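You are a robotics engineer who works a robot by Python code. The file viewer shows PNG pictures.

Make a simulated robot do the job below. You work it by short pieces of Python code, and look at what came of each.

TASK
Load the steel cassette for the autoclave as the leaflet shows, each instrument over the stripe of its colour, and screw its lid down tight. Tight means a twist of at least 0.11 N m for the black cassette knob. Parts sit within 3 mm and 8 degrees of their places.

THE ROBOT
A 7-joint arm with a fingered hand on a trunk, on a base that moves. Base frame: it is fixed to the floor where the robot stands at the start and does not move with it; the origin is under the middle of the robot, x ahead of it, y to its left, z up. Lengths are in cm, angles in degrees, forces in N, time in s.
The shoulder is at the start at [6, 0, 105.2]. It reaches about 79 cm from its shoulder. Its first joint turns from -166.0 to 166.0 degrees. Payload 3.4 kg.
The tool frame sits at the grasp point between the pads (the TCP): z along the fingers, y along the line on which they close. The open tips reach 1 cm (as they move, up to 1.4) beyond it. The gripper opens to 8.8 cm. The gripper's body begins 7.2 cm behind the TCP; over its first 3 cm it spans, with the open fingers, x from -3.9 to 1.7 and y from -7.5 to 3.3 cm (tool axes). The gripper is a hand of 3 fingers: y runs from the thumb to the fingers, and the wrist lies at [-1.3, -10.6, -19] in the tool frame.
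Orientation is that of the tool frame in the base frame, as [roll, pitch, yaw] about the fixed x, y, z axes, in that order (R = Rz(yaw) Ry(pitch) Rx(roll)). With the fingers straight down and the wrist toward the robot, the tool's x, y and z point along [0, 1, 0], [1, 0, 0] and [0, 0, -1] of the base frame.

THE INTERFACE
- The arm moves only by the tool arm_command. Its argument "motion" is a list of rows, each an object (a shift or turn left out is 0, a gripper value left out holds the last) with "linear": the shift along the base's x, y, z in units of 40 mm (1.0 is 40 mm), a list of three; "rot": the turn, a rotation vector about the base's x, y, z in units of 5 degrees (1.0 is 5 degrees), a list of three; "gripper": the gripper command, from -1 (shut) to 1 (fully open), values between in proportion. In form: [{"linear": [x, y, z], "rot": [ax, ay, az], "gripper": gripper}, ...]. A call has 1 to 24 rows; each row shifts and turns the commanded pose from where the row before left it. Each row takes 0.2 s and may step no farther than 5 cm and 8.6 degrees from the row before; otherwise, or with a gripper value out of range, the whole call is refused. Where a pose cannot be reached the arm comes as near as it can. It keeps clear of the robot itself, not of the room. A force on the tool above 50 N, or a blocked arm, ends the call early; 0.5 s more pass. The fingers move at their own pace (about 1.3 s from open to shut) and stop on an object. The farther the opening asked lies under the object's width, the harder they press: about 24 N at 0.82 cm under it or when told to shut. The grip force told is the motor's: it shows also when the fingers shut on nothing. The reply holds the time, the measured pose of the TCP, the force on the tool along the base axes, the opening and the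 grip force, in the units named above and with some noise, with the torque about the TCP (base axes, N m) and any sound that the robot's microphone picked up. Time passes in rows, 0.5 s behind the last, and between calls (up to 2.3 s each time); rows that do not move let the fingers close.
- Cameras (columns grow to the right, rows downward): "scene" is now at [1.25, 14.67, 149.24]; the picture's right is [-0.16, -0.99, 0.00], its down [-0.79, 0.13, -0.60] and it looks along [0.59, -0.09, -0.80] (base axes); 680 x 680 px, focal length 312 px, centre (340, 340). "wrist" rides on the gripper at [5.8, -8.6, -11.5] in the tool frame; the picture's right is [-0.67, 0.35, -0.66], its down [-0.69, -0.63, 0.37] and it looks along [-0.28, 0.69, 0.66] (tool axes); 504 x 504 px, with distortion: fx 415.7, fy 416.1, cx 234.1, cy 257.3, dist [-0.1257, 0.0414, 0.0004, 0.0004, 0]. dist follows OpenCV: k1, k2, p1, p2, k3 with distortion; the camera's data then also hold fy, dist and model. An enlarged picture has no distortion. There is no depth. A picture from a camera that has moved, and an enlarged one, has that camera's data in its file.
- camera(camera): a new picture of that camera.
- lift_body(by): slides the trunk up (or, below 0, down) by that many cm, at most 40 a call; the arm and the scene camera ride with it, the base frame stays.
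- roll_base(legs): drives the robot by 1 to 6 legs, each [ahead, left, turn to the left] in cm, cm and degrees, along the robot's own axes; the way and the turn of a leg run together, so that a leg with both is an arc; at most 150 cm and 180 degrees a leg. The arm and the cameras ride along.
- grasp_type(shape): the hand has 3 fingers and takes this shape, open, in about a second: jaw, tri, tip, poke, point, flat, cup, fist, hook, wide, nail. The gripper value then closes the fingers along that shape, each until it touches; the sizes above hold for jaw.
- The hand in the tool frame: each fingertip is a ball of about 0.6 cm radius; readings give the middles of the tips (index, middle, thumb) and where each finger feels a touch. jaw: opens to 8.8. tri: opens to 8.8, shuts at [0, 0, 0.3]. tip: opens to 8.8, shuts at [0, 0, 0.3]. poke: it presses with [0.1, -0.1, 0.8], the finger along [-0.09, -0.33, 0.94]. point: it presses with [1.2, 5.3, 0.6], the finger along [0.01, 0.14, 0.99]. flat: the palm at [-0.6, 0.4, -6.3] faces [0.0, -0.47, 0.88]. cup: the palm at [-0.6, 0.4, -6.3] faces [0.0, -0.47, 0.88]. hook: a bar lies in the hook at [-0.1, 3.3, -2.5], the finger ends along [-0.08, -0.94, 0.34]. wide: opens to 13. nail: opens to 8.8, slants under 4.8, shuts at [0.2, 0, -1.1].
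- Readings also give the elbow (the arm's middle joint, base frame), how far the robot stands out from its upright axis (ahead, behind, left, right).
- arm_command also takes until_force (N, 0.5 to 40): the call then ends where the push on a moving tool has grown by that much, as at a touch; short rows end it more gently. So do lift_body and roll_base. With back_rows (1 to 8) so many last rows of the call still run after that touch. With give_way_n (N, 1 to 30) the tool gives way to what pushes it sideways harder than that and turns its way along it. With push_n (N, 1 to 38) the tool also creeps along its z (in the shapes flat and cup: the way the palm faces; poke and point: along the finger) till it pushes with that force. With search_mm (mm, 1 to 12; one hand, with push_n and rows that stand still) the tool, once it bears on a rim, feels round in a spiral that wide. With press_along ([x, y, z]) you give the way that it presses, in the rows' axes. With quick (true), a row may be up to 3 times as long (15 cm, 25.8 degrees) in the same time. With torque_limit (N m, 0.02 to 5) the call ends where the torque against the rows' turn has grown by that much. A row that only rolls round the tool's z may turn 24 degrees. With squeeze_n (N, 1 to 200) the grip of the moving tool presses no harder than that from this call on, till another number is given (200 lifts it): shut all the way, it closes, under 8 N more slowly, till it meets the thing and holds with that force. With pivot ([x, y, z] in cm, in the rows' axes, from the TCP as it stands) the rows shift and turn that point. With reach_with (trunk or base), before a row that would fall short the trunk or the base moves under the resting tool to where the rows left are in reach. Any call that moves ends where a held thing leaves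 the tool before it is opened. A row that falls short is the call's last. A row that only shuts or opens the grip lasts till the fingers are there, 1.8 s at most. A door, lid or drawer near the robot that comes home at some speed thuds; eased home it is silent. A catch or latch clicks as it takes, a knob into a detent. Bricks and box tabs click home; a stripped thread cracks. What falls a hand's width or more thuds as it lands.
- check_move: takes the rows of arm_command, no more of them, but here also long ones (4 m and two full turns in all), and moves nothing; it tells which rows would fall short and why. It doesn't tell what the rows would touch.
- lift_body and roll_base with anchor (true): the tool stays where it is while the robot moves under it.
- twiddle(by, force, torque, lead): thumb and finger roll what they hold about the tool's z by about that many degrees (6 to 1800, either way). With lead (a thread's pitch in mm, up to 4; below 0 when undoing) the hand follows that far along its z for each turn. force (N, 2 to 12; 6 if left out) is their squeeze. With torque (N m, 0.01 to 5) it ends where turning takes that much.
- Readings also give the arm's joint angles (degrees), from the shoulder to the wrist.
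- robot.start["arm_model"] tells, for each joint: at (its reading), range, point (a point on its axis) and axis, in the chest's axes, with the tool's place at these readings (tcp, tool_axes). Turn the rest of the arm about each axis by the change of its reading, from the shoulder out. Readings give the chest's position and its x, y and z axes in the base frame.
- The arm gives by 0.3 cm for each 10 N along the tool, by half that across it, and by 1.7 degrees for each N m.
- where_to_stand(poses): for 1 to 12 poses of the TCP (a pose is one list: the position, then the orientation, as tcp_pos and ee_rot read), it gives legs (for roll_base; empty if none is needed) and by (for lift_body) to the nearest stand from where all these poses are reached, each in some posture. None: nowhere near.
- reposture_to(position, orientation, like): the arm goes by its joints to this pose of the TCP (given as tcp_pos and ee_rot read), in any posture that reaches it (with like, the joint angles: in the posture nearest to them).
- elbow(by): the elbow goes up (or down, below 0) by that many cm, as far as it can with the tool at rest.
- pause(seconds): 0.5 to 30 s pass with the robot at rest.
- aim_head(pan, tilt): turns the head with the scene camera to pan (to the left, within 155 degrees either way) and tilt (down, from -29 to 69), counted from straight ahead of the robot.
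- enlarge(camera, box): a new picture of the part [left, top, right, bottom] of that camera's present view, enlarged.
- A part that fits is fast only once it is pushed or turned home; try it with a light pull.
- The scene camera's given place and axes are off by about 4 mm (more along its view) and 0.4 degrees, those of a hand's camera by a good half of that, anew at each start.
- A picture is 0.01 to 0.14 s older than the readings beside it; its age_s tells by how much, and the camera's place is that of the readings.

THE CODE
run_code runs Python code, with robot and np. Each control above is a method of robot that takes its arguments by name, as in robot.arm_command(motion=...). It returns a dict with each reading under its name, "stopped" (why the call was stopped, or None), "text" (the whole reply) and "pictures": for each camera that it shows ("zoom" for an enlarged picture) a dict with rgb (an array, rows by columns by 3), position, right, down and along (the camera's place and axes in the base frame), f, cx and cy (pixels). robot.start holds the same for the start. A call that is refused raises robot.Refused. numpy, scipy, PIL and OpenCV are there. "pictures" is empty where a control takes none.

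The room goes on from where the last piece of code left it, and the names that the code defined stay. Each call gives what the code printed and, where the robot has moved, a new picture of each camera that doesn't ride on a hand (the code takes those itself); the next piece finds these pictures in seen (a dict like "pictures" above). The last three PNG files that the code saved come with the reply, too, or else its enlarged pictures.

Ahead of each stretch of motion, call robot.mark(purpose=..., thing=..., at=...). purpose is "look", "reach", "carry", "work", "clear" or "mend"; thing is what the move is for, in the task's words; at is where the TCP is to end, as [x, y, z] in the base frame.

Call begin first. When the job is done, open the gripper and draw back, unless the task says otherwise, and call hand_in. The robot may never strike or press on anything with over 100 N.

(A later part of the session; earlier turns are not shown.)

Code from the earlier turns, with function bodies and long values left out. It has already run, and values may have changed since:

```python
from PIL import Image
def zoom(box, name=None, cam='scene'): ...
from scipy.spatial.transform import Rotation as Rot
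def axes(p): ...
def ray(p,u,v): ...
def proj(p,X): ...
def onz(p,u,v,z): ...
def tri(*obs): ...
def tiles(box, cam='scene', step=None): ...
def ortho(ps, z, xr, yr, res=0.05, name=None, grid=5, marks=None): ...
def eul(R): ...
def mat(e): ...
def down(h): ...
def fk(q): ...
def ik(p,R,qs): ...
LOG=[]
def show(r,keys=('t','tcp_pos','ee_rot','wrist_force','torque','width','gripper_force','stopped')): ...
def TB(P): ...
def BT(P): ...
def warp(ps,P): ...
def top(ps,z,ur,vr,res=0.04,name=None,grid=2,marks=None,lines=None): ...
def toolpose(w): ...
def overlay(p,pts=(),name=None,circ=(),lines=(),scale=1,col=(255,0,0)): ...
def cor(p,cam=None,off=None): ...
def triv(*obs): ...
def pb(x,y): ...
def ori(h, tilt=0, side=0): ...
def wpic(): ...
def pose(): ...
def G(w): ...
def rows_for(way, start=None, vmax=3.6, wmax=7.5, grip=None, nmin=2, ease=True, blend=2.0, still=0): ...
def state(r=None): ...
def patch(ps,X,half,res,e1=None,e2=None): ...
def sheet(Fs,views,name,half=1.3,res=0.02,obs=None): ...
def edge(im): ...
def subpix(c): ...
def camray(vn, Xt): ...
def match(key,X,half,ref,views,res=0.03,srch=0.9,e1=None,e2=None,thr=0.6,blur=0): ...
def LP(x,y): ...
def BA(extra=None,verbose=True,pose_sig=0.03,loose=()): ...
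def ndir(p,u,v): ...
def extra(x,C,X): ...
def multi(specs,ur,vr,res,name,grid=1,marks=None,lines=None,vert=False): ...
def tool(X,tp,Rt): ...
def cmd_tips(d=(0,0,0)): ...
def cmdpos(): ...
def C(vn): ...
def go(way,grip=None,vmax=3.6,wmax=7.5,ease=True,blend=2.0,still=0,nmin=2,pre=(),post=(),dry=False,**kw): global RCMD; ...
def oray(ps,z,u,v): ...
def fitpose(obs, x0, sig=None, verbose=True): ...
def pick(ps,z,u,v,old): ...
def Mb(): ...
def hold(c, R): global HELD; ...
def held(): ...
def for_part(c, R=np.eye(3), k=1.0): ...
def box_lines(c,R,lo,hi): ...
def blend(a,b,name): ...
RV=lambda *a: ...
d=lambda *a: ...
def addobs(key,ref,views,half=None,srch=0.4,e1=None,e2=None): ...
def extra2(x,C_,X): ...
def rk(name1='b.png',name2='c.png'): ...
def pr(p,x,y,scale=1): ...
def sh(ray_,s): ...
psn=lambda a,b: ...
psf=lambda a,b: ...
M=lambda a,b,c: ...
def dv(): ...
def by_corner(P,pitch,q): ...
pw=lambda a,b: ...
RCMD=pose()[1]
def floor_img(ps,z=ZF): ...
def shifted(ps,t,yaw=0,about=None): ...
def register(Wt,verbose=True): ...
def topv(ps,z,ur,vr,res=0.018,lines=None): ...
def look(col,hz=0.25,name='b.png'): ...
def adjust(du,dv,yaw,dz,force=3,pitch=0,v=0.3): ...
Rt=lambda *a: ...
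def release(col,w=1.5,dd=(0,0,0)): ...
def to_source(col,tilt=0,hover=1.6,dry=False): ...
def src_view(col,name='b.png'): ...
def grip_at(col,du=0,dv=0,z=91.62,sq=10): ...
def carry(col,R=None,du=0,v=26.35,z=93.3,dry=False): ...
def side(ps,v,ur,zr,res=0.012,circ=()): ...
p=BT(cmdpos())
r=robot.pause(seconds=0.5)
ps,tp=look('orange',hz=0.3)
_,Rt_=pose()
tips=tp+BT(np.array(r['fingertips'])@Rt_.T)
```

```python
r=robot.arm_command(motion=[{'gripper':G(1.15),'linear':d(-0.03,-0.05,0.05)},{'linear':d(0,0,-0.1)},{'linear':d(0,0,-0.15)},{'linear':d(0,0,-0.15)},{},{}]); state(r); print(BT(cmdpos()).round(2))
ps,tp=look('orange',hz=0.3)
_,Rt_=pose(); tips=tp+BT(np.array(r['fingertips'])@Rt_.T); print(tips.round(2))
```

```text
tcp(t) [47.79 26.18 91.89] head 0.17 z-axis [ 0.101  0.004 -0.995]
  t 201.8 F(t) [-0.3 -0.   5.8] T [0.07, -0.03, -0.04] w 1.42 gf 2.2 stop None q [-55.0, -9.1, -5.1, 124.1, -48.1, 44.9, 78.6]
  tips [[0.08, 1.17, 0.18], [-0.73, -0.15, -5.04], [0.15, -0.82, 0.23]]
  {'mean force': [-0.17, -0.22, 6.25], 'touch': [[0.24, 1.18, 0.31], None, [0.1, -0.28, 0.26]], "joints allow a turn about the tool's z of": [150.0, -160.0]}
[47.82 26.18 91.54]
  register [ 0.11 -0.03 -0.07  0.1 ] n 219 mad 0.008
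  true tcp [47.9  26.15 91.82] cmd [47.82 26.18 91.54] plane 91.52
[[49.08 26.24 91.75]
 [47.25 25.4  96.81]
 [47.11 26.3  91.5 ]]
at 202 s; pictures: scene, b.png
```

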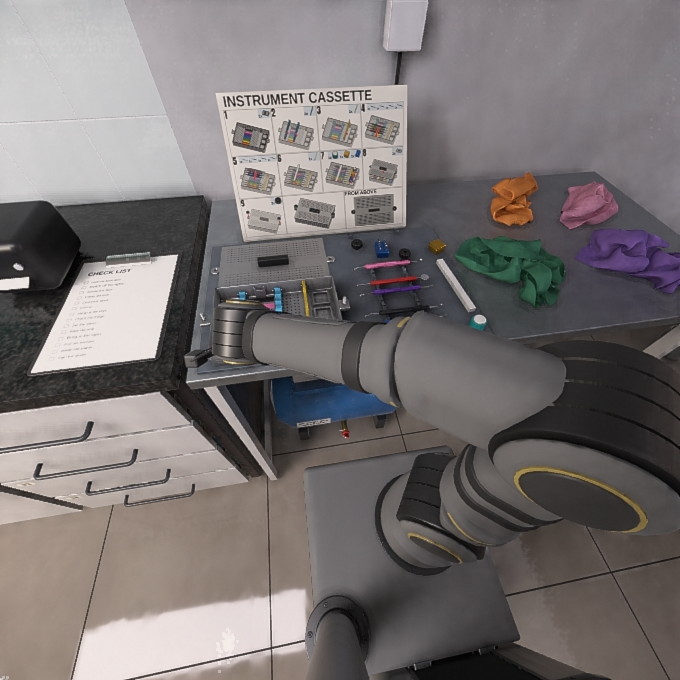

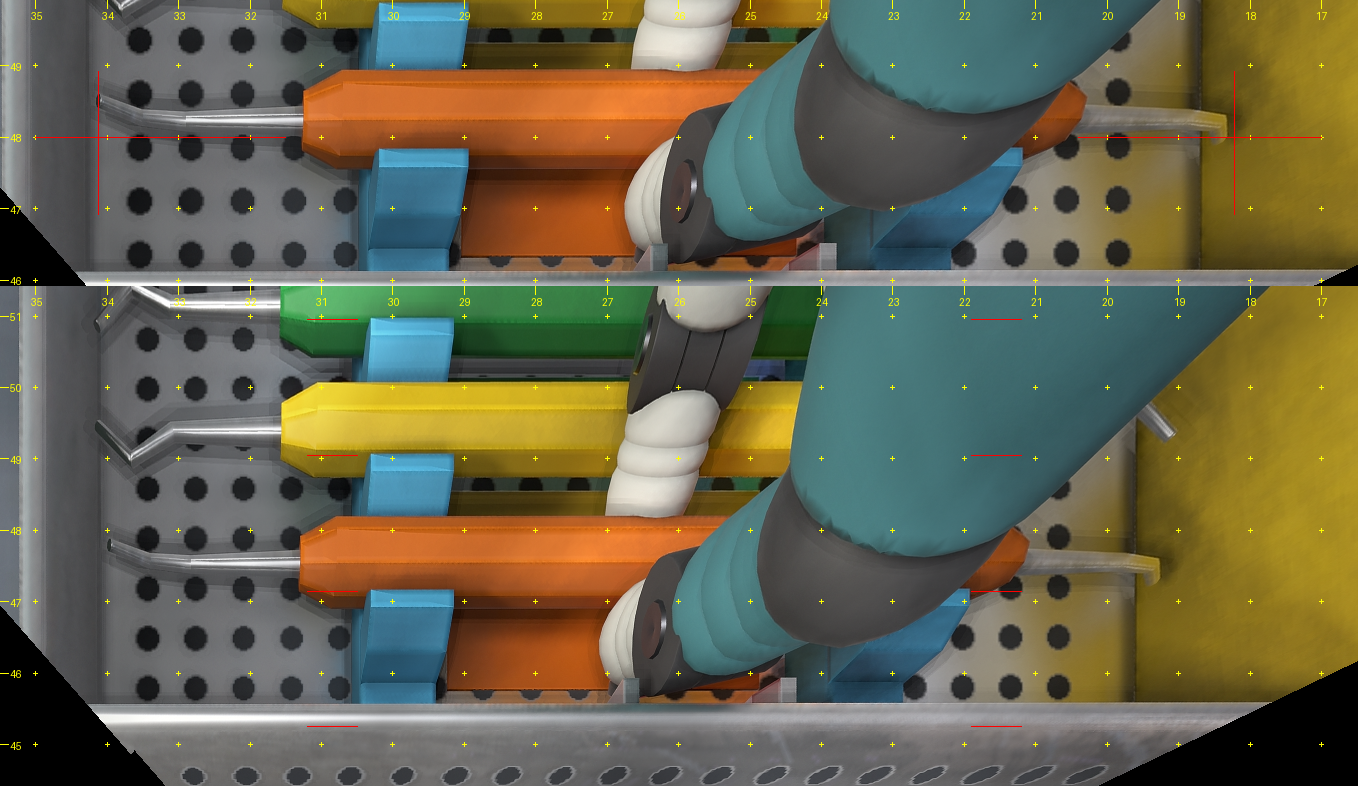

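```python
r=robot.arm_command(motion=[{'gripper':-1,'linear':d(0.05,0,0.12)},{}]); state(r)
robot.mark(purpose='mend', thing='orange instrument', at=list(TB([57.5,26.2,92.0])))
p=BT(cmdpos())
way=[(p+[0,0,0.9],None),(p+[0.5,0,2.4],None),((53,26.25,94.6),ori(0,-20)),((57.3,26.25,93.3),ori(0,-35))]
go(way,dry=True,vmax=2,wmax=6,blend=1)
r=go(way,vmax=2,wmax=6,blend=1,still=1,pre=[{'linear':d(0,0,0.15)},{'linear':d(0,0,0.25)}][:0])
Image.fromarray(wpic()['rgb']).save('a.png')
```

```text
tcp(t) [47.83 26.24 91.94] head 0.24 z-axis [ 0.099  0.003 -0.995]
  t 202.9 F(t) [-2.5  0.8  4.4] T [0.01, -0.02, 0.01] w 1.3 gf 9.7 stop None q [-55.0, -8.9, -5.1, 123.9, -48.0, 44.9, 78.5]
  tips [[0.06, 0.99, 0.18], [-0.64, -0.3, -4.77], [-0.02, -0.67, 0.23]]
  {'touch': [[0.12, 0.88, 0.25], None, [0.04, -0.18, 0.03]], "joints allow a turn about the tool's z of": [150.0, -160.0]}
9 every row is in reach
fingertips at the last pose, as now bent (base frame): [[51.4, 37.9, 93.7], [47.8, 36.3, 97.1], [50.0, 37.5, 92.8]]
tcp(t) [50.73 26.28 94.4 ] head -0.14 z-axis [ 0.214  0.001 -0.977]
  t 210.1 F(t) [ 0.5 -0.1 -0.6] T [-0.03, 0.02, 0.01] w 0.02 gf 0.0 stop stopped in row 6: the held thing left the tool; the commanded pose is now the measured one q [-52.4, -8.2, -3.6, 121.2, -55.1, 44.4, 82.0]
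  tips [[0.0, 0.96, 0.37], [-0.79, -0.3, -3.95], [0.0, -0.45, 0.24]]
  {"joints allow a turn about the tool's z of": [140.0, -30.0], 'stopped in row 6': 'the held thing left the tool; the commanded pose is now the measured one'}
  cmd [50.71 26.31 94.54]
at 210 s; pictures: scene, a.png
```

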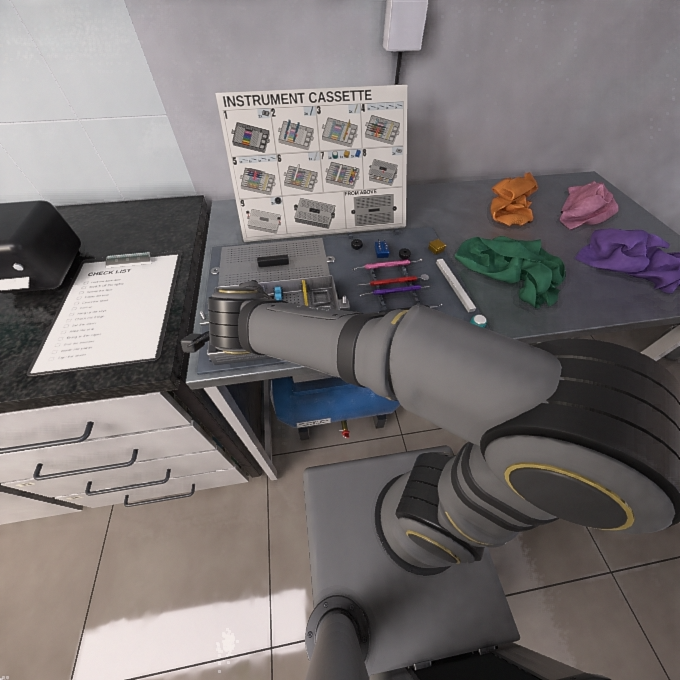

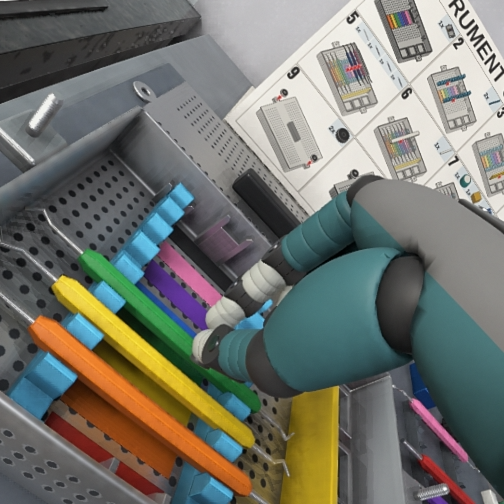

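```python
Wt=tiles([0,100,400,504],'wrist'); ps,t=register(Wt); print(BT(ps[0]['position']).round(2))
Image.fromarray(topv(ps,91.72,(44.5,54),(16.5,35.5),0.014)).save('b.png')
print(r['text'])
Image.fromarray(zoom([200,270,310,380])['rgb']).save('a.png')
```

```text
register [-0.15 -0.09 -0.02  0.39] n 211 mad 0.005
[ 39.71  31.95 103.79]
t: 210.1
tcp_pos: [44.2, 36.39, 94.44]
ee_rot: [167.7, -0.1, 101.9]
wrist_force: [0.5, 0.0, -0.6]
torque: [-0.03, 0.02, 0.01]
width: 0.02
gripper_force: 0.0
shape: tip
fingertips: [[0.0, 0.96, 0.37], [-0.79, -0.3, -3.95], [0.0, -0.45, 0.24]]
joint angles: [-52.4, -8.2, -3.6, 121.2, -55.1, 44.4, 82.0]
elbow: [15.56, 5.84, 119.87]
joints allow a turn about the tool's z of: [140.0, -30.0]
trunk travel left (down, up): [-40.9, 18.1]
robot x, y, heading: [10.11, 5.35, 11.8]
stands out: [43.0, 26.3, 31.2, 26.7]
chest position: [9.84, 5.12, 93.58]
chest axes: [[0.9788, 0.2049, 0.0007], [-0.2049, 0.9788, -0.0008], [-0.0008, 0.0006, 1.0]]
head pan, tilt: [-9.1, 53.4]
stopped in row 6: the held thing left the tool; the commanded pose is now the measured one
at 210 s; pictures: b.png, a.png
```

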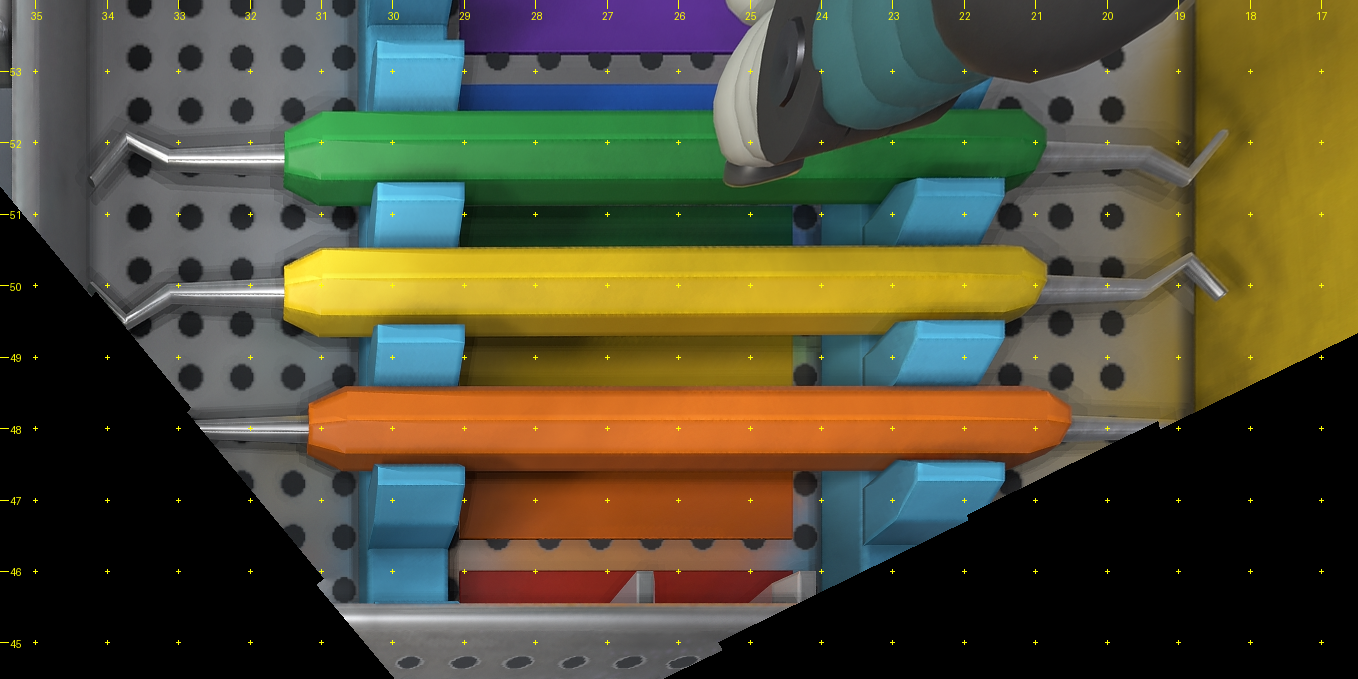

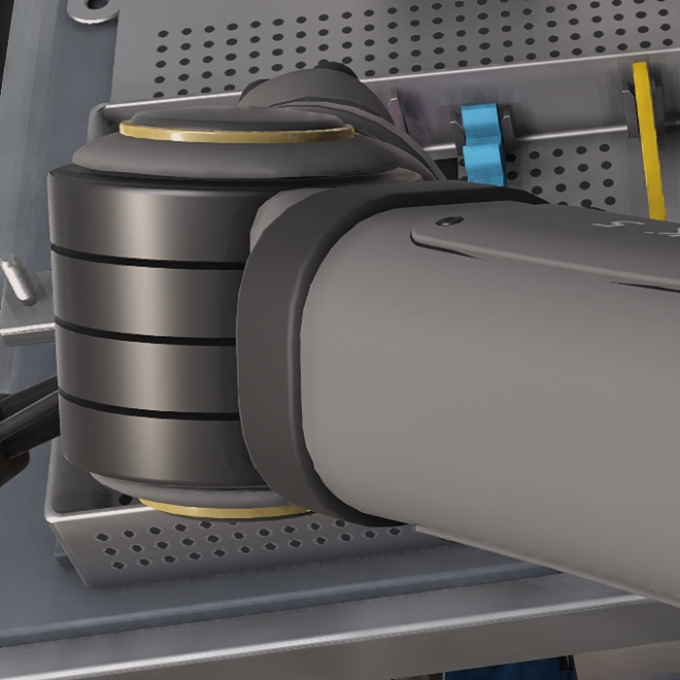

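```python
def about(axis,tilt,h=0,y0=0.0,z0=0.22,side=0):
    R=ori(h,tilt,side); return (np.array(axis)-BT(R@[0,y0,z0]),R)
robot.mark(purpose='mend', thing='orange instrument', at=list(TB([48,32.15,91.95])))
p=BT(cmdpos())
way=[((48.6,30.5,94.6),ori(0,10)),about((47.95,32.2,93.0),16)]
go(way,dry=True,vmax=2,wmax=7,blend=1)
r=go(way,vmax=2,wmax=7,blend=1,still=1,grip=lambda s:0.95)
Image.fromarray(wpic()['rgb']).save('a.png')
Wt=tiles([60,180,400,504],'wrist'); ps,t=register(Wt); tp,Rt_=pose(); tp=BT(tp)+t[:3]; print(BT(ps[0]['position']).round(2),tp.round(2))
tips=tp+BT(np.array(r['fingertips'])@Rt_.T); print(tips.round(2))
Image.fromarray(topv(ps,91.72,(44.5,53),(26,36),0.012)).save('b.png')
```

```text
9 every row is in reach
fingertips at the last pose, as now bent (base frame): [[40.8, 41.7, 92.4], [42.0, 41.1, 96.9], [39.8, 41.4, 93.2]]
tcp(t) [47.94 32.07 93.07] head -0.37 z-axis [-0.48  -0.001 -0.877]
  t 212.5 F(t) [ 1.7 -0.9  0.9] T [0.03, -0.01, 0.01] w 0.99 gf 0.0 stop None q [-47.7, 16.8, -6.9, 84.5, -3.9, 72.7, 42.3]
  tips [[0.04, 1.0, 0.29], [-0.77, -0.33, -3.91], [0.02, -1.08, 0.14]]
  {'touch': [[0.02, 0.89, 0.74], None, None], "joints allow a turn about the tool's z of": [60.0, -140.0]}
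  cmd [48.02 32.18 93.18]
  register [-0.26 -0.06 -0.23  0.28] n 69 mad 0.006
[ 45.62  37.89 107.02] [47.68 32.01 92.83]
[[48.42 32.05 92.1 ]
 [49.26 31.25 96.43]
 [46.67 32.04 93.23]]
at 212 s; pictures: scene, a.png, b.png
```

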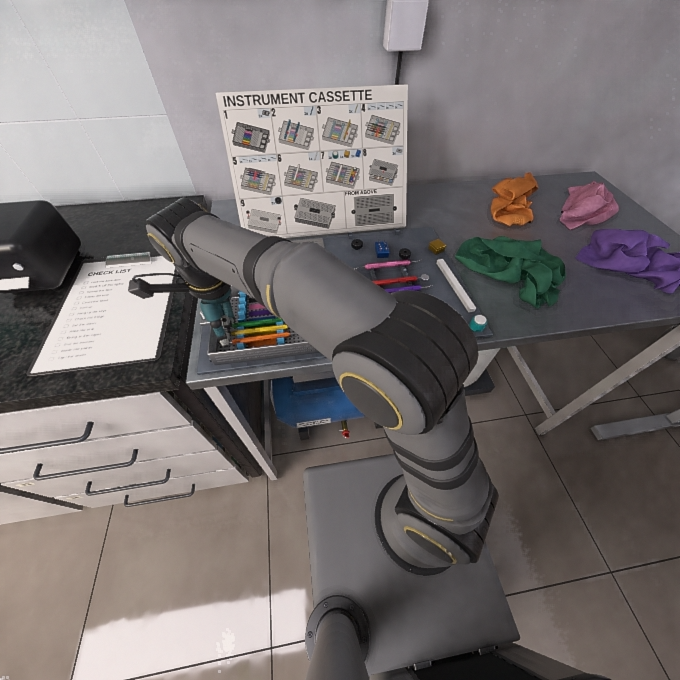

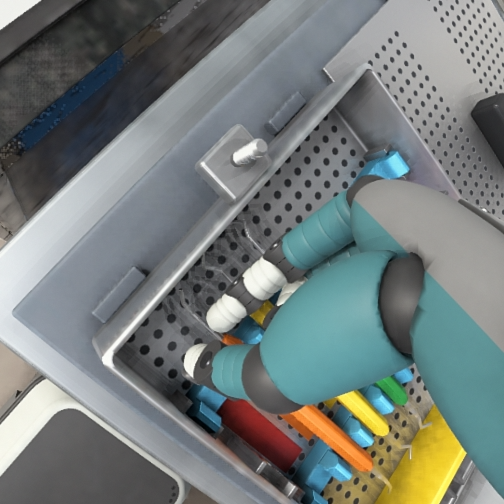

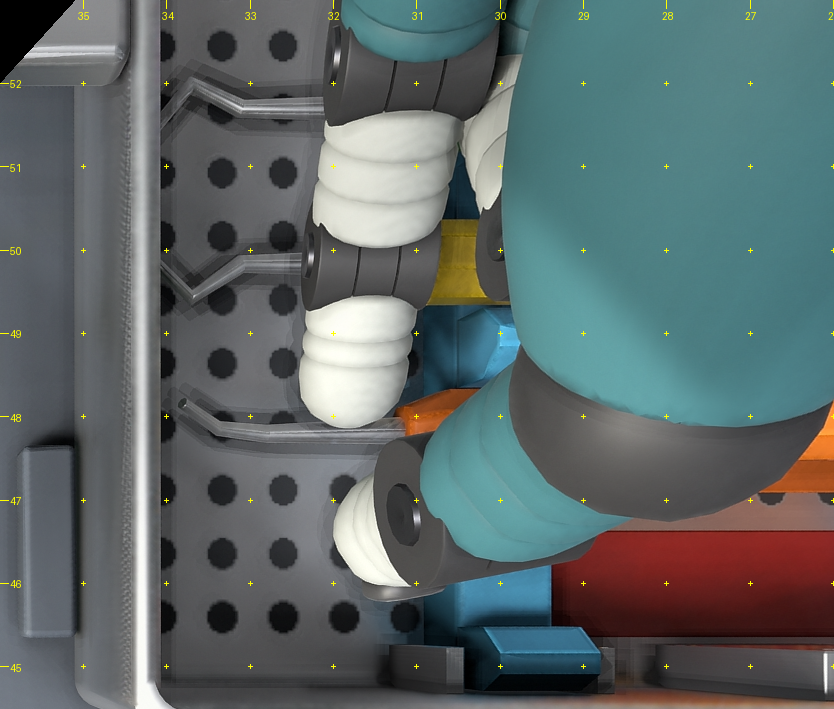

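```python
def resync(n=4):
    global RCMD
    RCMD=Rot.from_matrix(np.array([pose()[1] for _ in range(n)])).mean().as_matrix()
resync(); print(BT(RCMD[:,2]),BT(RCMD[:,1]))
zoom([195,280,305,390],'a.png')
zoom([110,250,290,430],'b.png','wrist');
Image.fromarray(topv(ps,91.72,(44.5,53),(16,27),0.012)).save('c.png')
```

```text
[-0.48  -0.001 -0.877] [ 0.877 -0.006 -0.48 ]
at 212 s; pictures: a.png, b.png, c.png
```

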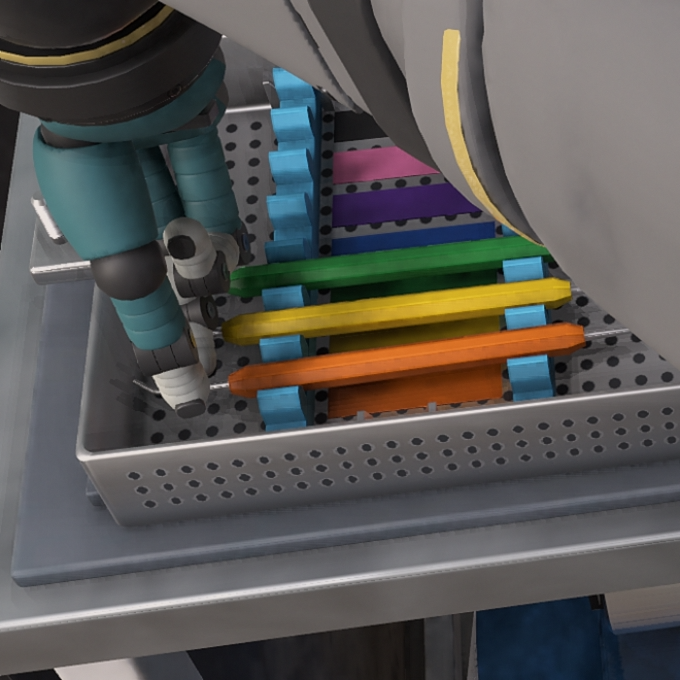

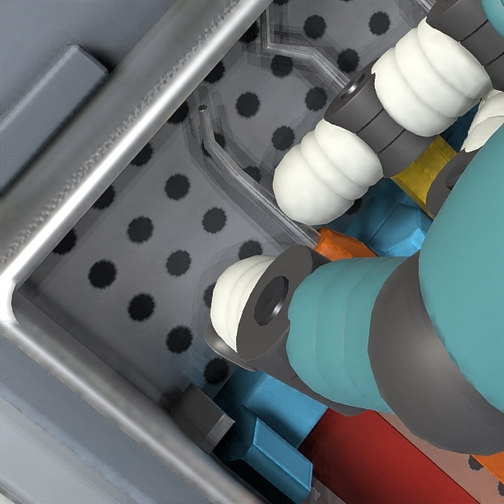

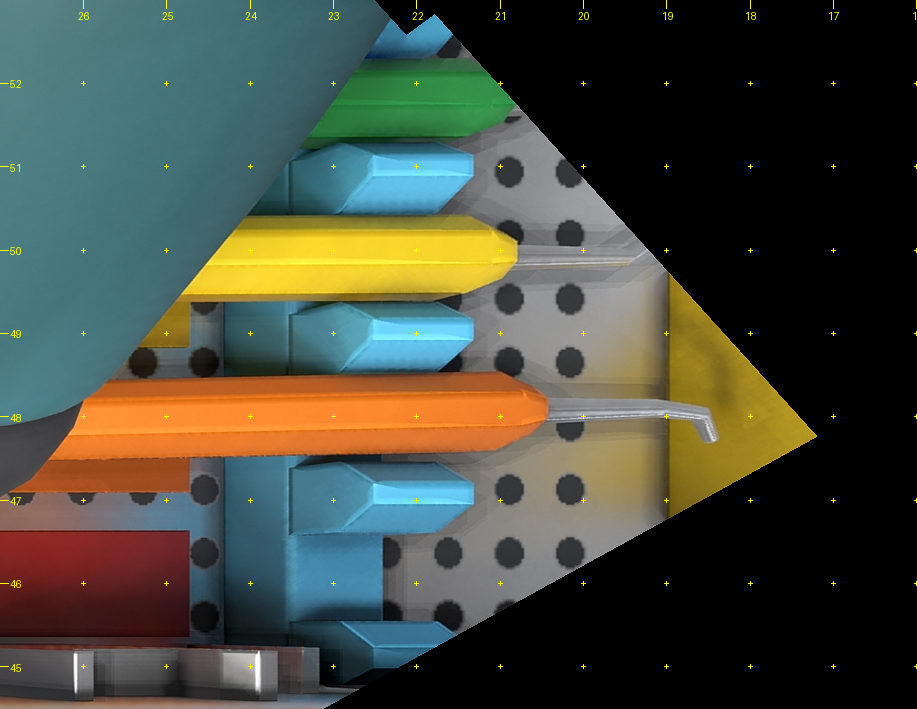

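```python
def offs(tilt): return np.array([0.05-0.0123*(tilt+3),-0.15,-0.12-0.004*(tilt+3)])   # true - commanded, at the left necks
def nk(axis,tilt,y0=0.0):
    p,R=about(axis,tilt,y0=y0); return (p-offs(tilt),R)
def neckview(name='b.png',u=48):
    Wt=tiles([60,180,400,504],'wrist'); ps,t=register(Wt); tp,Rt_=pose(); tp=BT(tp)+t[:3]; cam=BT(ps[0]['position'])
    tips=tp+BT(np.array(LOG[-1]['fingertips'])@Rt_.T); print('  cam',cam.round(2),'elev',np.degrees(np.arctan2(cam[2]-91.72,u-cam[0])).round(1),'true tcp',tp.round(2),'cmd',BT(cmdpos()).round(2),'\n  index',tips[0].round(2),'thumb',tips[2].round(2))
    Image.fromarray(topv(ps,91.72,(u-3,u+3),(17,35.5),0.014)).save(name); return ps
p=BT(cmdpos()); print(p, nk((47.9,32.15,92.3),20,0.15)[0], nk((47.9,32.15,91.8),16,0.2)[0])
r=go([nk((47.95,32.15,92.5),22,0.15),nk((47.9,32.15,91.8),16,0.2)],vmax=0.35,wmax=3.5,blend=0.1,still=1,until_force=4)
ps=neckview()
```

```text
[48.021 32.175 93.176] [48.067 32.3   92.77 ] [47.952 32.3   92.263]
tcp(t) [48.09 32.35 92.1 ] head 0.36 z-axis [-0.271 -0.002 -0.962]
  t 215.0 F(t) [-0.6 -0.6 -0.1] T [0.0, -0.02, -0.02] w 1.04 gf 0.1 stop None q [-53.1, 9.7, -6.7, 96.3, -16.2, 60.1, 52.6]
  tips [[-0.08, 0.97, 0.3], [-0.77, -0.33, -3.91], [0.02, -1.08, 0.14]]
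  {'touch': [[0.05, 1.19, 0.15], None, None], "joints allow a turn about the tool's z of": [70.0, -150.0]}
  cmd [47.98 32.32 92.26]
  register: too few matches 0
  cam [ 42.9   38.17 105.49] elev 69.7 true tcp [48.09 32.35 92.1 ] cmd [47.98 32.32 92.26] 
  index [48.94 32.27 91.55] thumb [47.01 32.36 92.26]
at 215 s; pictures: scene, b.png
```

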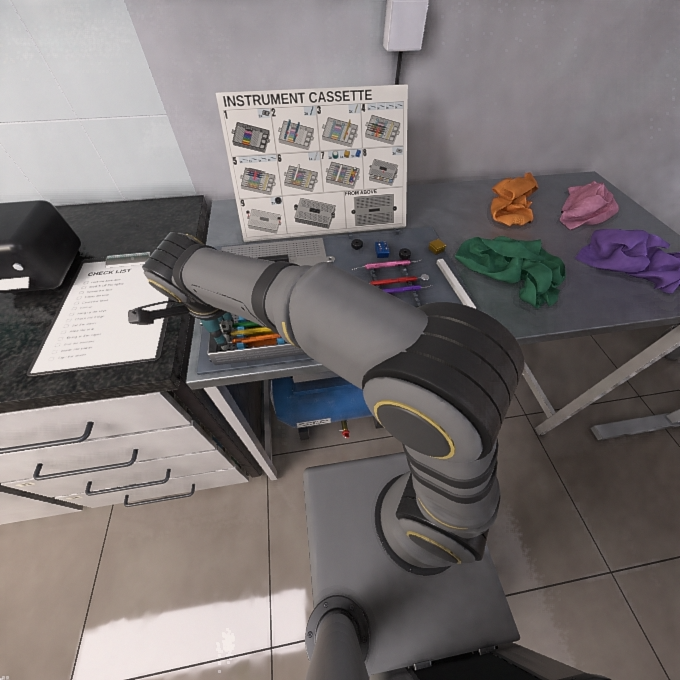

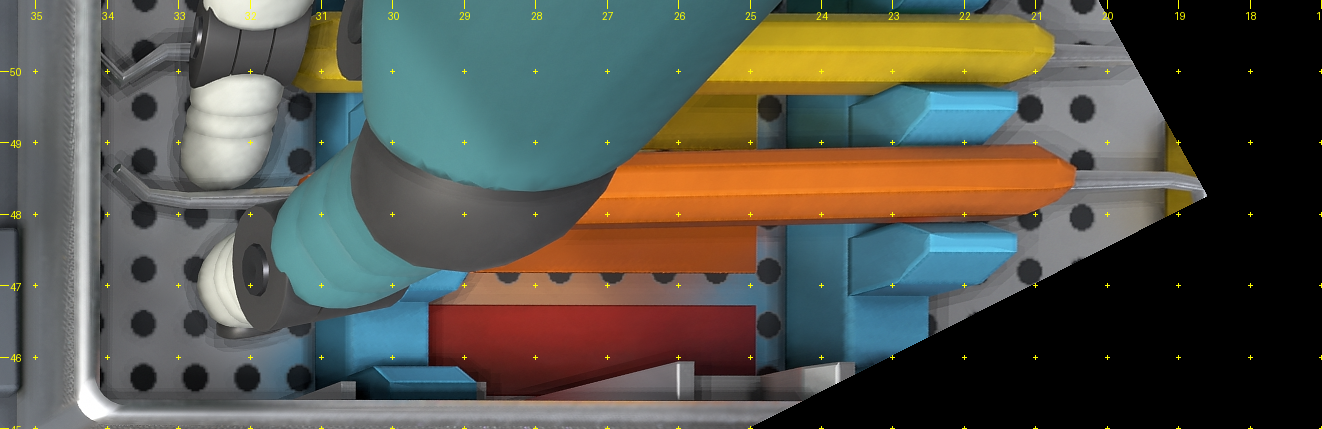

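```python
r=robot.arm_command(motion=[{'gripper':-1,'linear':d(0.12,0,0)},{},{}],squeeze_n=10); state(r); print(r['text'][:60])
r=robot.arm_command(motion=[{'linear':d(0.03,0,0.25)},{'linear':d(0.05,0,0.35)},{}]); state(r)
ps=neckview()
zoom([195,280,305,390],'a.png');
```

```text
tcp(t) [48.13 32.29 92.17] head 0.34 z-axis [-0.272 -0.002 -0.962]
  t 216.2 F(t) [ 0.  -0.3 -1.3] T [0.02, 0.01, -0.01] w 0.3 gf 10.1 stop None q [-52.9, 9.6, -6.8, 96.3, -16.1, 60.1, 52.3]
  tips [[0.1, 0.69, 0.31], [-0.79, -0.25, -4.27], [0.03, -0.37, 0.24]]
  {'mean force': [-0.13, -0.5, 0.16], 'touch': [[0.04, 0.5, 0.18], None, [0.01, 0.12, 0.21]], "joints allow a turn about the tool's z of": [70.0, -150.0]}
t: 216.2
tcp_pos: [40.32, 41.56, 92.34]
ee_rot: [-164.2, 0.1
tcp(t) [48.22 32.43 92.89] head 0.28 z-axis [-0.271 -0.001 -0.963]
  t 217.1 F(t) [-0.2 -0.3 -0.6] T [0.0, 0.01, 0.02] w 0.3 gf 10.2 stop None q [-52.8, 9.6, -6.8, 95.1, -15.9, 61.2, 51.8]
  tips [[0.1, 0.69, 0.31], [-0.73, -0.16, -4.89], [0.03, -0.37, 0.24]]
  {'touch': [[0.13, 0.43, 0.18], None, [0.01, 0.02, 0.16]], "joints allow a turn about the tool's z of": [70.0, -150.0]}
  register: too few matches 0
  cam [ 43.03  38.25 106.28] elev 71.1 true tcp [48.22 32.43 92.89] cmd [48.16 32.31 92.91] 
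  index [48.8  32.54 92.4 ] thumb [47.8  32.46 92.76]
at 217 s; pictures: scene, b.png, a.png
```

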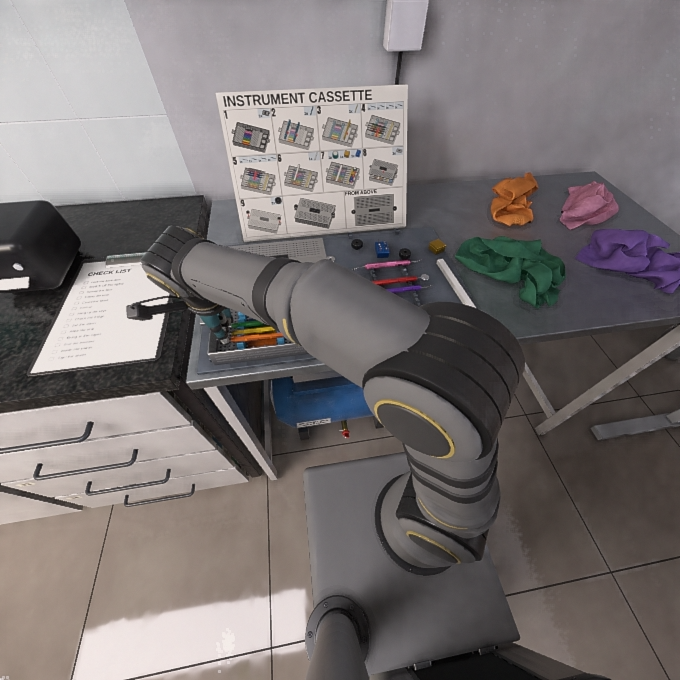

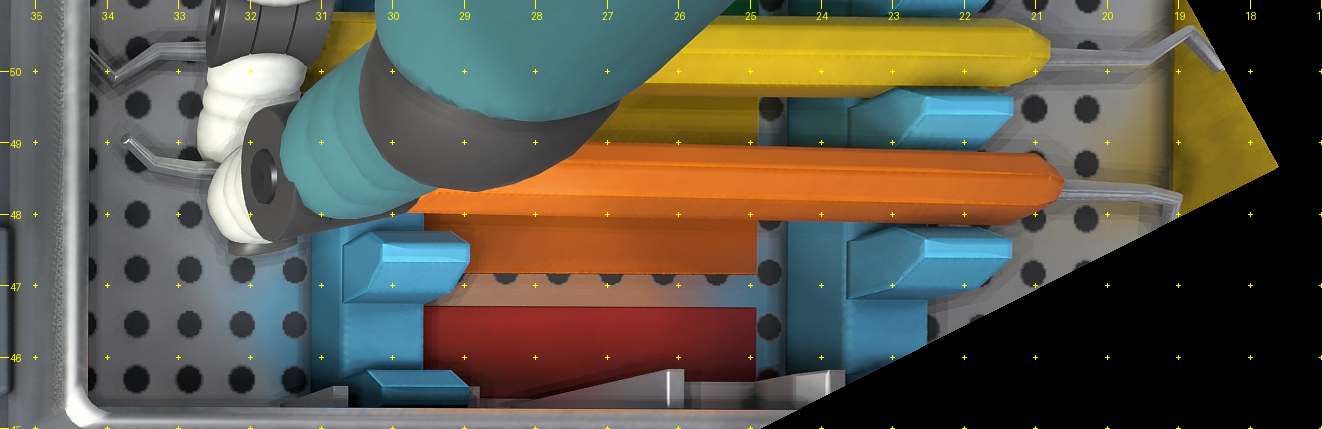

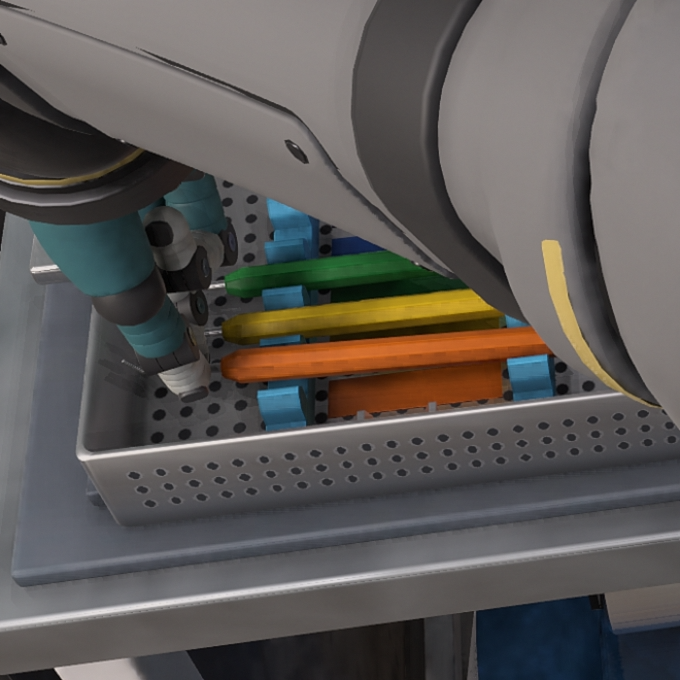

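```python
def offs(tilt): return np.array([-0.22-0.0095*(tilt-16),-0.05,-0.16])
r=go([nk((48.02,32.27,92.45),-2,0.22),nk((48.0,32.27,92.25),-20,0.22)],vmax=1,wmax=6,blend=0.2,still=1,until_force=3)
ps=neckview()
Image.fromarray(wpic()['rgb']).save('a.png')
```

```text
tcp(t) [47.61 32.34 92.64] head 0.30 z-axis [ 0.346  0.004 -0.938]
  t 219.3 F(t) [ 0.9 -0.3  0.5] T [0.0, 0.01, -0.02] w 0.23 gf 10.3 stop None q [-63.0, -0.8, -0.1, 121.4, -70.2, 52.3, 105.7]
  tips [[0.2, 0.83, 0.29], [-0.73, -0.16, -4.89], [-0.01, -0.18, 0.26]]
  {'touch': [[0.14, 0.41, 0.23], None, [-0.01, 0.23, 0.19]], "joints allow a turn about the tool's z of": [150.0, -40.0]}
  cmd [47.56 32.3  92.53]
  register [ 0.71 -0.12 -0.18  0.42] n 56 mad 0.005
  cam [ 36.16  37.85 100.29] elev 35.9 true tcp [48.32 32.22 92.46] cmd [47.56 32.3  92.53] 
  index [49.2  32.43 92.48] thumb [48.24 32.21 92.16]
at 219 s; pictures: scene, b.png, a.png
```

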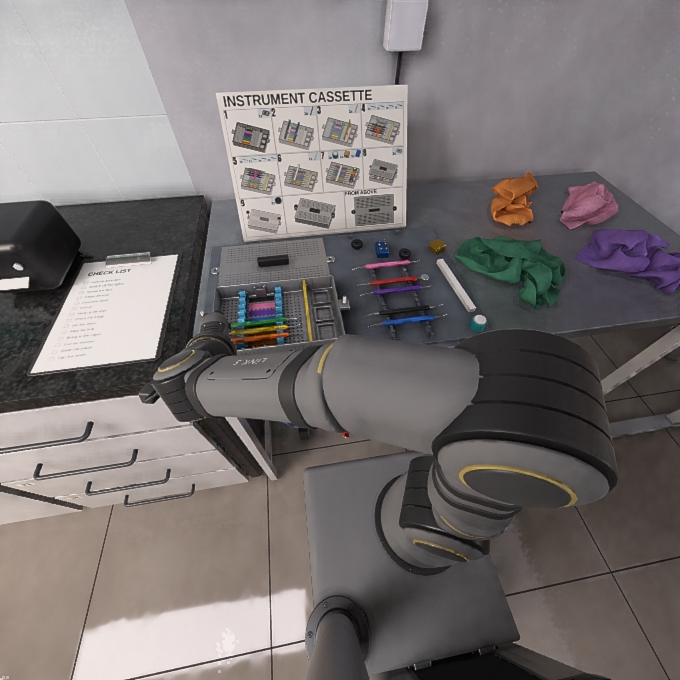

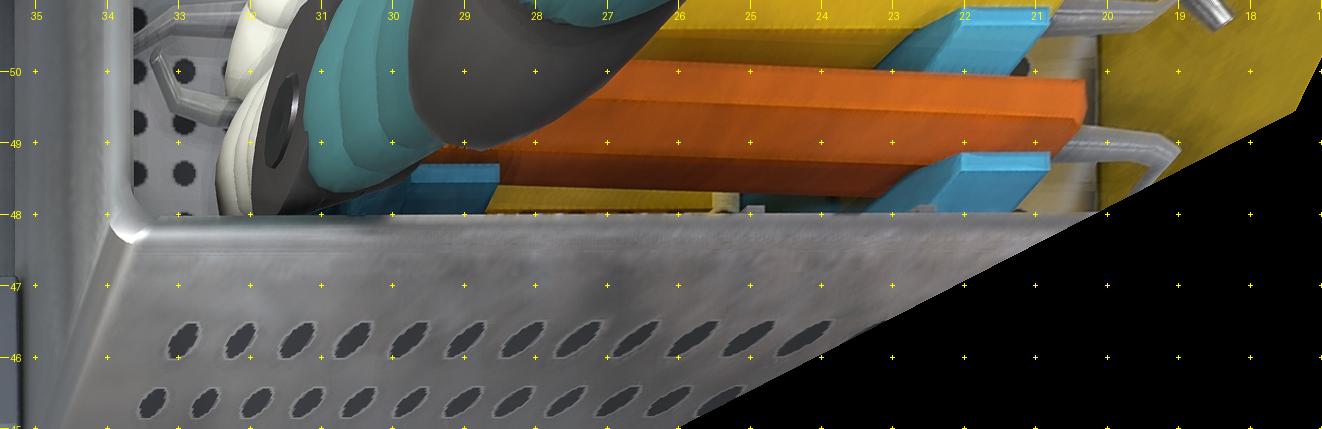

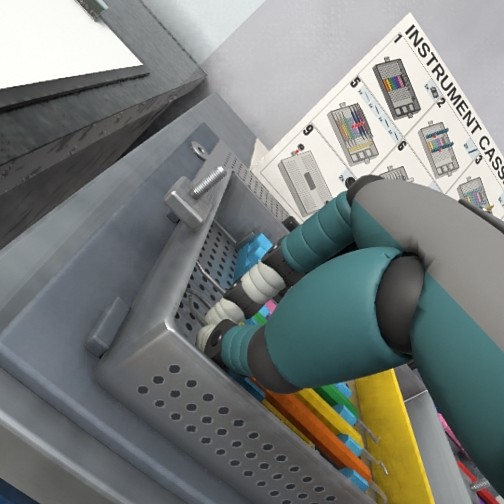

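```python
St=tiles([200,280,310,370]); Sp=cor(St); print(BT(Sp[0]['position']).round(1))
Image.fromarray(topv(Sp,91.72,(44,54),(16,36),0.016)).save('b.png')
Wt=tiles([60,180,400,504],'wrist'); Image.fromarray(topv(cor(Wt),91.72,(46,54),(16,36),0.016)).save('a.png')
```

```text
[ 12.   17.6 137.7]
at 219 s; pictures: b.png, a.png
```

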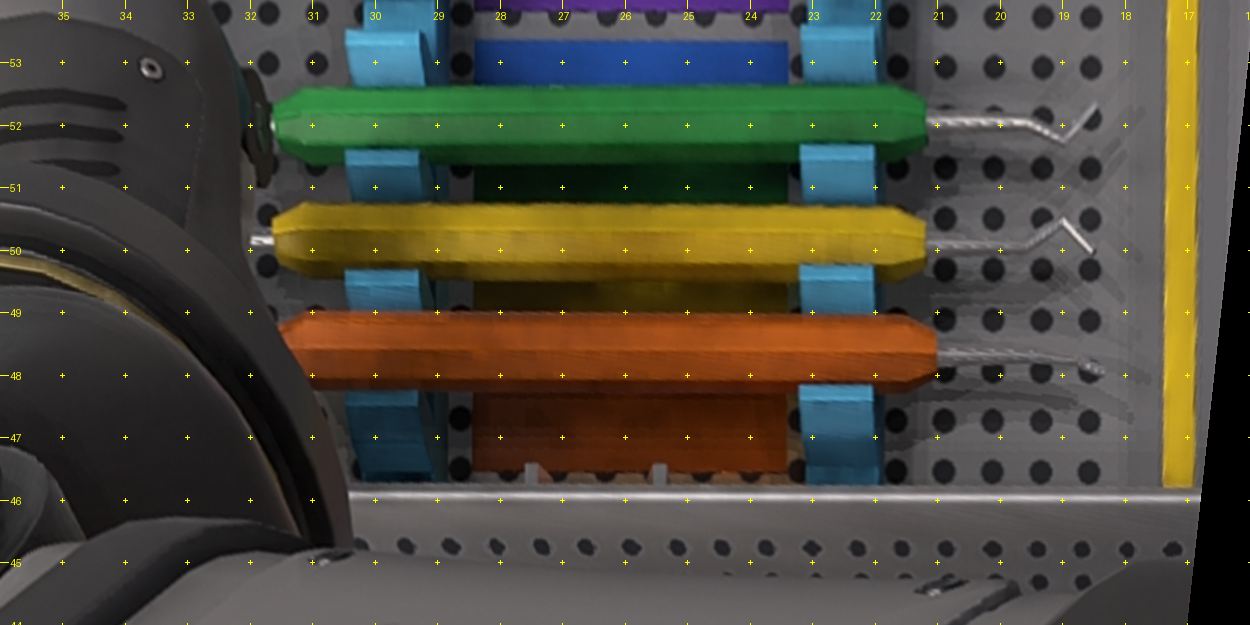

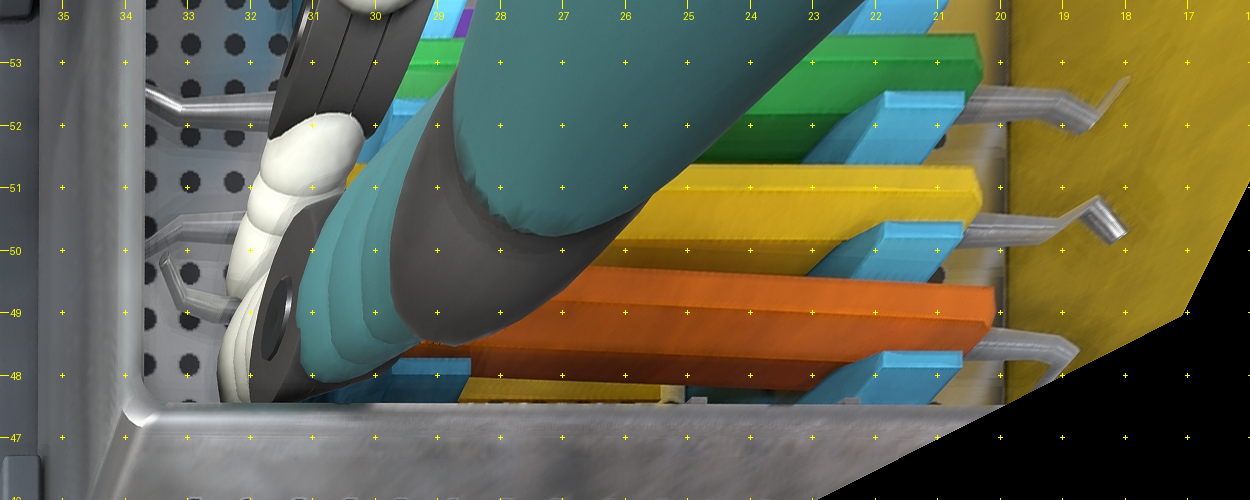

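```python
def offs(tilt): return np.array([-0.22-0.0025*(tilt-16),-0.02,-0.18])
def let_go(u,v,tilt,y0):
    a=nk((u,v,92.1),tilt,y0); b=nk((u,v,92.15),tilt+3,0.05)
    return go([a,b],vmax=0.3,wmax=3,ease=False,blend=0.01,grip=lambda s:0.75 if s>0.9 else None,still=1)
r=let_go(48.02,32.25,-20,0.3)
r=go([nk((48.0,32.2,91.85),0,0.05),nk((47.97,32.2,91.78),16,0.15)],vmax=0.5,wmax=6.5,blend=0.1,grip=0.85,ease=False)
r=robot.arm_command(motion=[{'gripper':-1,'linear':d(0.05,0,0)},{}],squeeze_n=10); state(r)
Wt=tiles([60,180,400,504],'wrist'); Image.fromarray(topv(cor(Wt),91.72,(45,52),(16,36),0.016)).save('b.png')
```

```text
tcp(t) [47.95 32.26 92.56] head 0.16 z-axis [ 0.292 -0.    -0.956]
  t 220.6 F(t) [ 0.4 -0.1 -0.3] T [-0.03, -0.01, -0.02] w 0.47 gf 0.2 stop None q [-61.9, -0.3, -1.0, 119.2, -65.4, 50.8, 100.2]
  tips [[0.06, 1.0, 0.3], [-0.73, -0.16, -4.89], [0.01, -0.51, 0.16]]
  {"joints allow a turn about the tool's z of": [120.0, -40.0]}
  cmd [48.04 32.3  92.5 ]
tcp(t) [48.08 32.22 92.1 ] head 0.50 z-axis [-0.275  0.004 -0.962]
  t 222.4 F(t) [-0.1  0.2 -0.5] T [-0.01, 0.0, 0.02] w 0.83 gf 0.2 stop None q [-51.4, 9.5, -5.2, 96.4, -16.0, 59.8, 52.1]
  tips [[0.12, 0.9, 0.34], [-0.73, -0.16, -4.89], [0.04, -0.63, 0.13]]
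  {'touch': [[0.11, 0.39, 0.3], None, None], "joints allow a turn about the tool's z of": [70.0, -150.0]}
  cmd [48.17 32.21 92.28]
tcp(t) [48.19 32.27 92.17] head 0.39 z-axis [-0.274  0.004 -0.962]
  t 223.6 F(t) [ 0.7  1.1 -0.1] T [0.01, 0.01, 0.0] w 0.01 gf 9.7 stop None q [-51.3, 9.6, -5.3, 96.4, -16.0, 59.7, 52.0]
  tips [[0.13, 0.6, 0.4], [-0.65, -0.31, -4.36], [0.02, -0.39, 0.23]]
  {'touch': [[0.18, 0.25, 0.28], None, [-0.08, 0.03, 0.24]], "joints allow a turn about the tool's z of": [70.0, -150.0]}
at 224 s; pictures: scene, b.png
```

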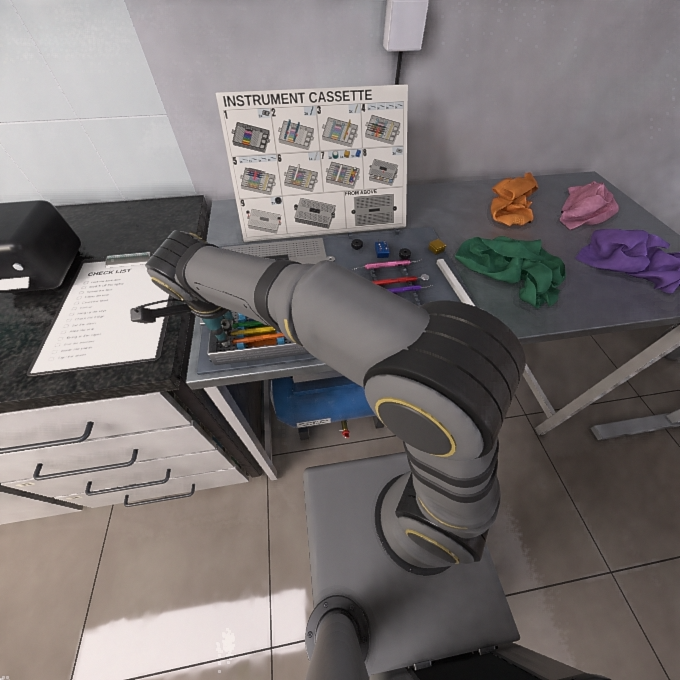

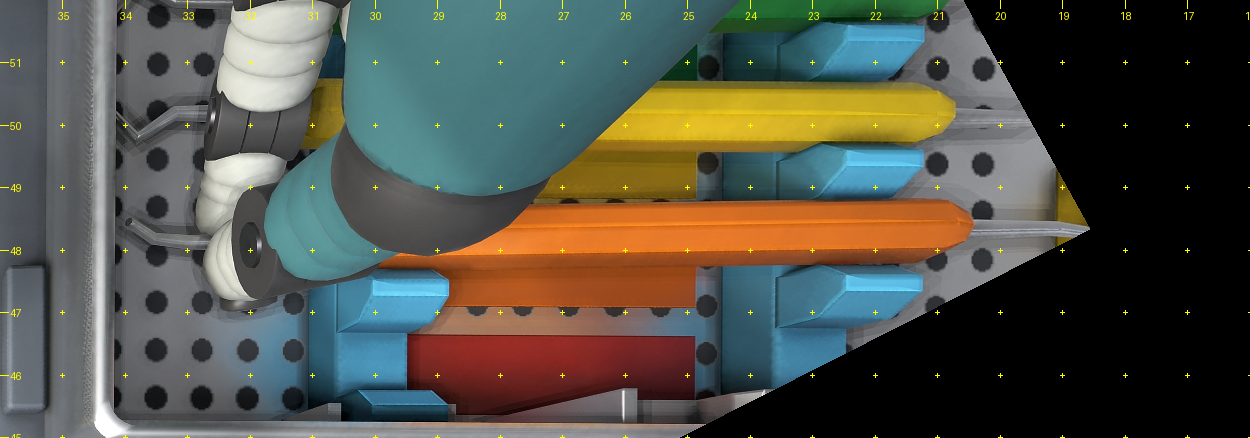

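```python
r=go([nk((48.0,32.25,92.2),15,0.12),nk((48.1,32.25,92.7),-4,0.12),nk((48.25,32.25,92.75),-29,0.12)],vmax=0.6,wmax=7,blend=0.2,still=1,until_force=3)
def sview(name='b.png',ur=(45,53)):
    St=tiles([200,280,310,370]); Sp=cor(St)
    Wt=tiles([60,180,400,504],'wrist'); Wp=cor(Wt); cam=BT(Wp[0]['position']); print('  wrist cam',cam.round(1))
    Image.fromarray(np.vstack([topv(Sp,91.72,ur,(16,36),0.016),topv(Wp,91.72,ur,(16,36),0.016)])).save(name)
sview()
```

```text
tcp(t) [48.11 32.37 93.11] head 0.37 z-axis [ 0.486  0.005 -0.874]
  t 226.1 F(t) [0.  0.  0.7] T [0.0, 0.01, -0.04] w 0.01 gf 10.1 stop None q [-62.8, 0.0, 2.5, 125.0, -82.5, 56.5, 117.4]
  tips [[0.03, 0.5, 0.17], [-0.72, -0.22, -4.89], [-0.03, -0.57, 0.16]]
  {'touch': [[0.12, 0.24, 0.29], None, [-0.02, -0.09, 0.23]], "joints allow a turn about the tool's z of": [160.0, -50.0]}
  cmd [48.19 32.35 93.05]
  wrist cam [35.  38.1 99. ]
at 226 s; pictures: scene, b.png
```

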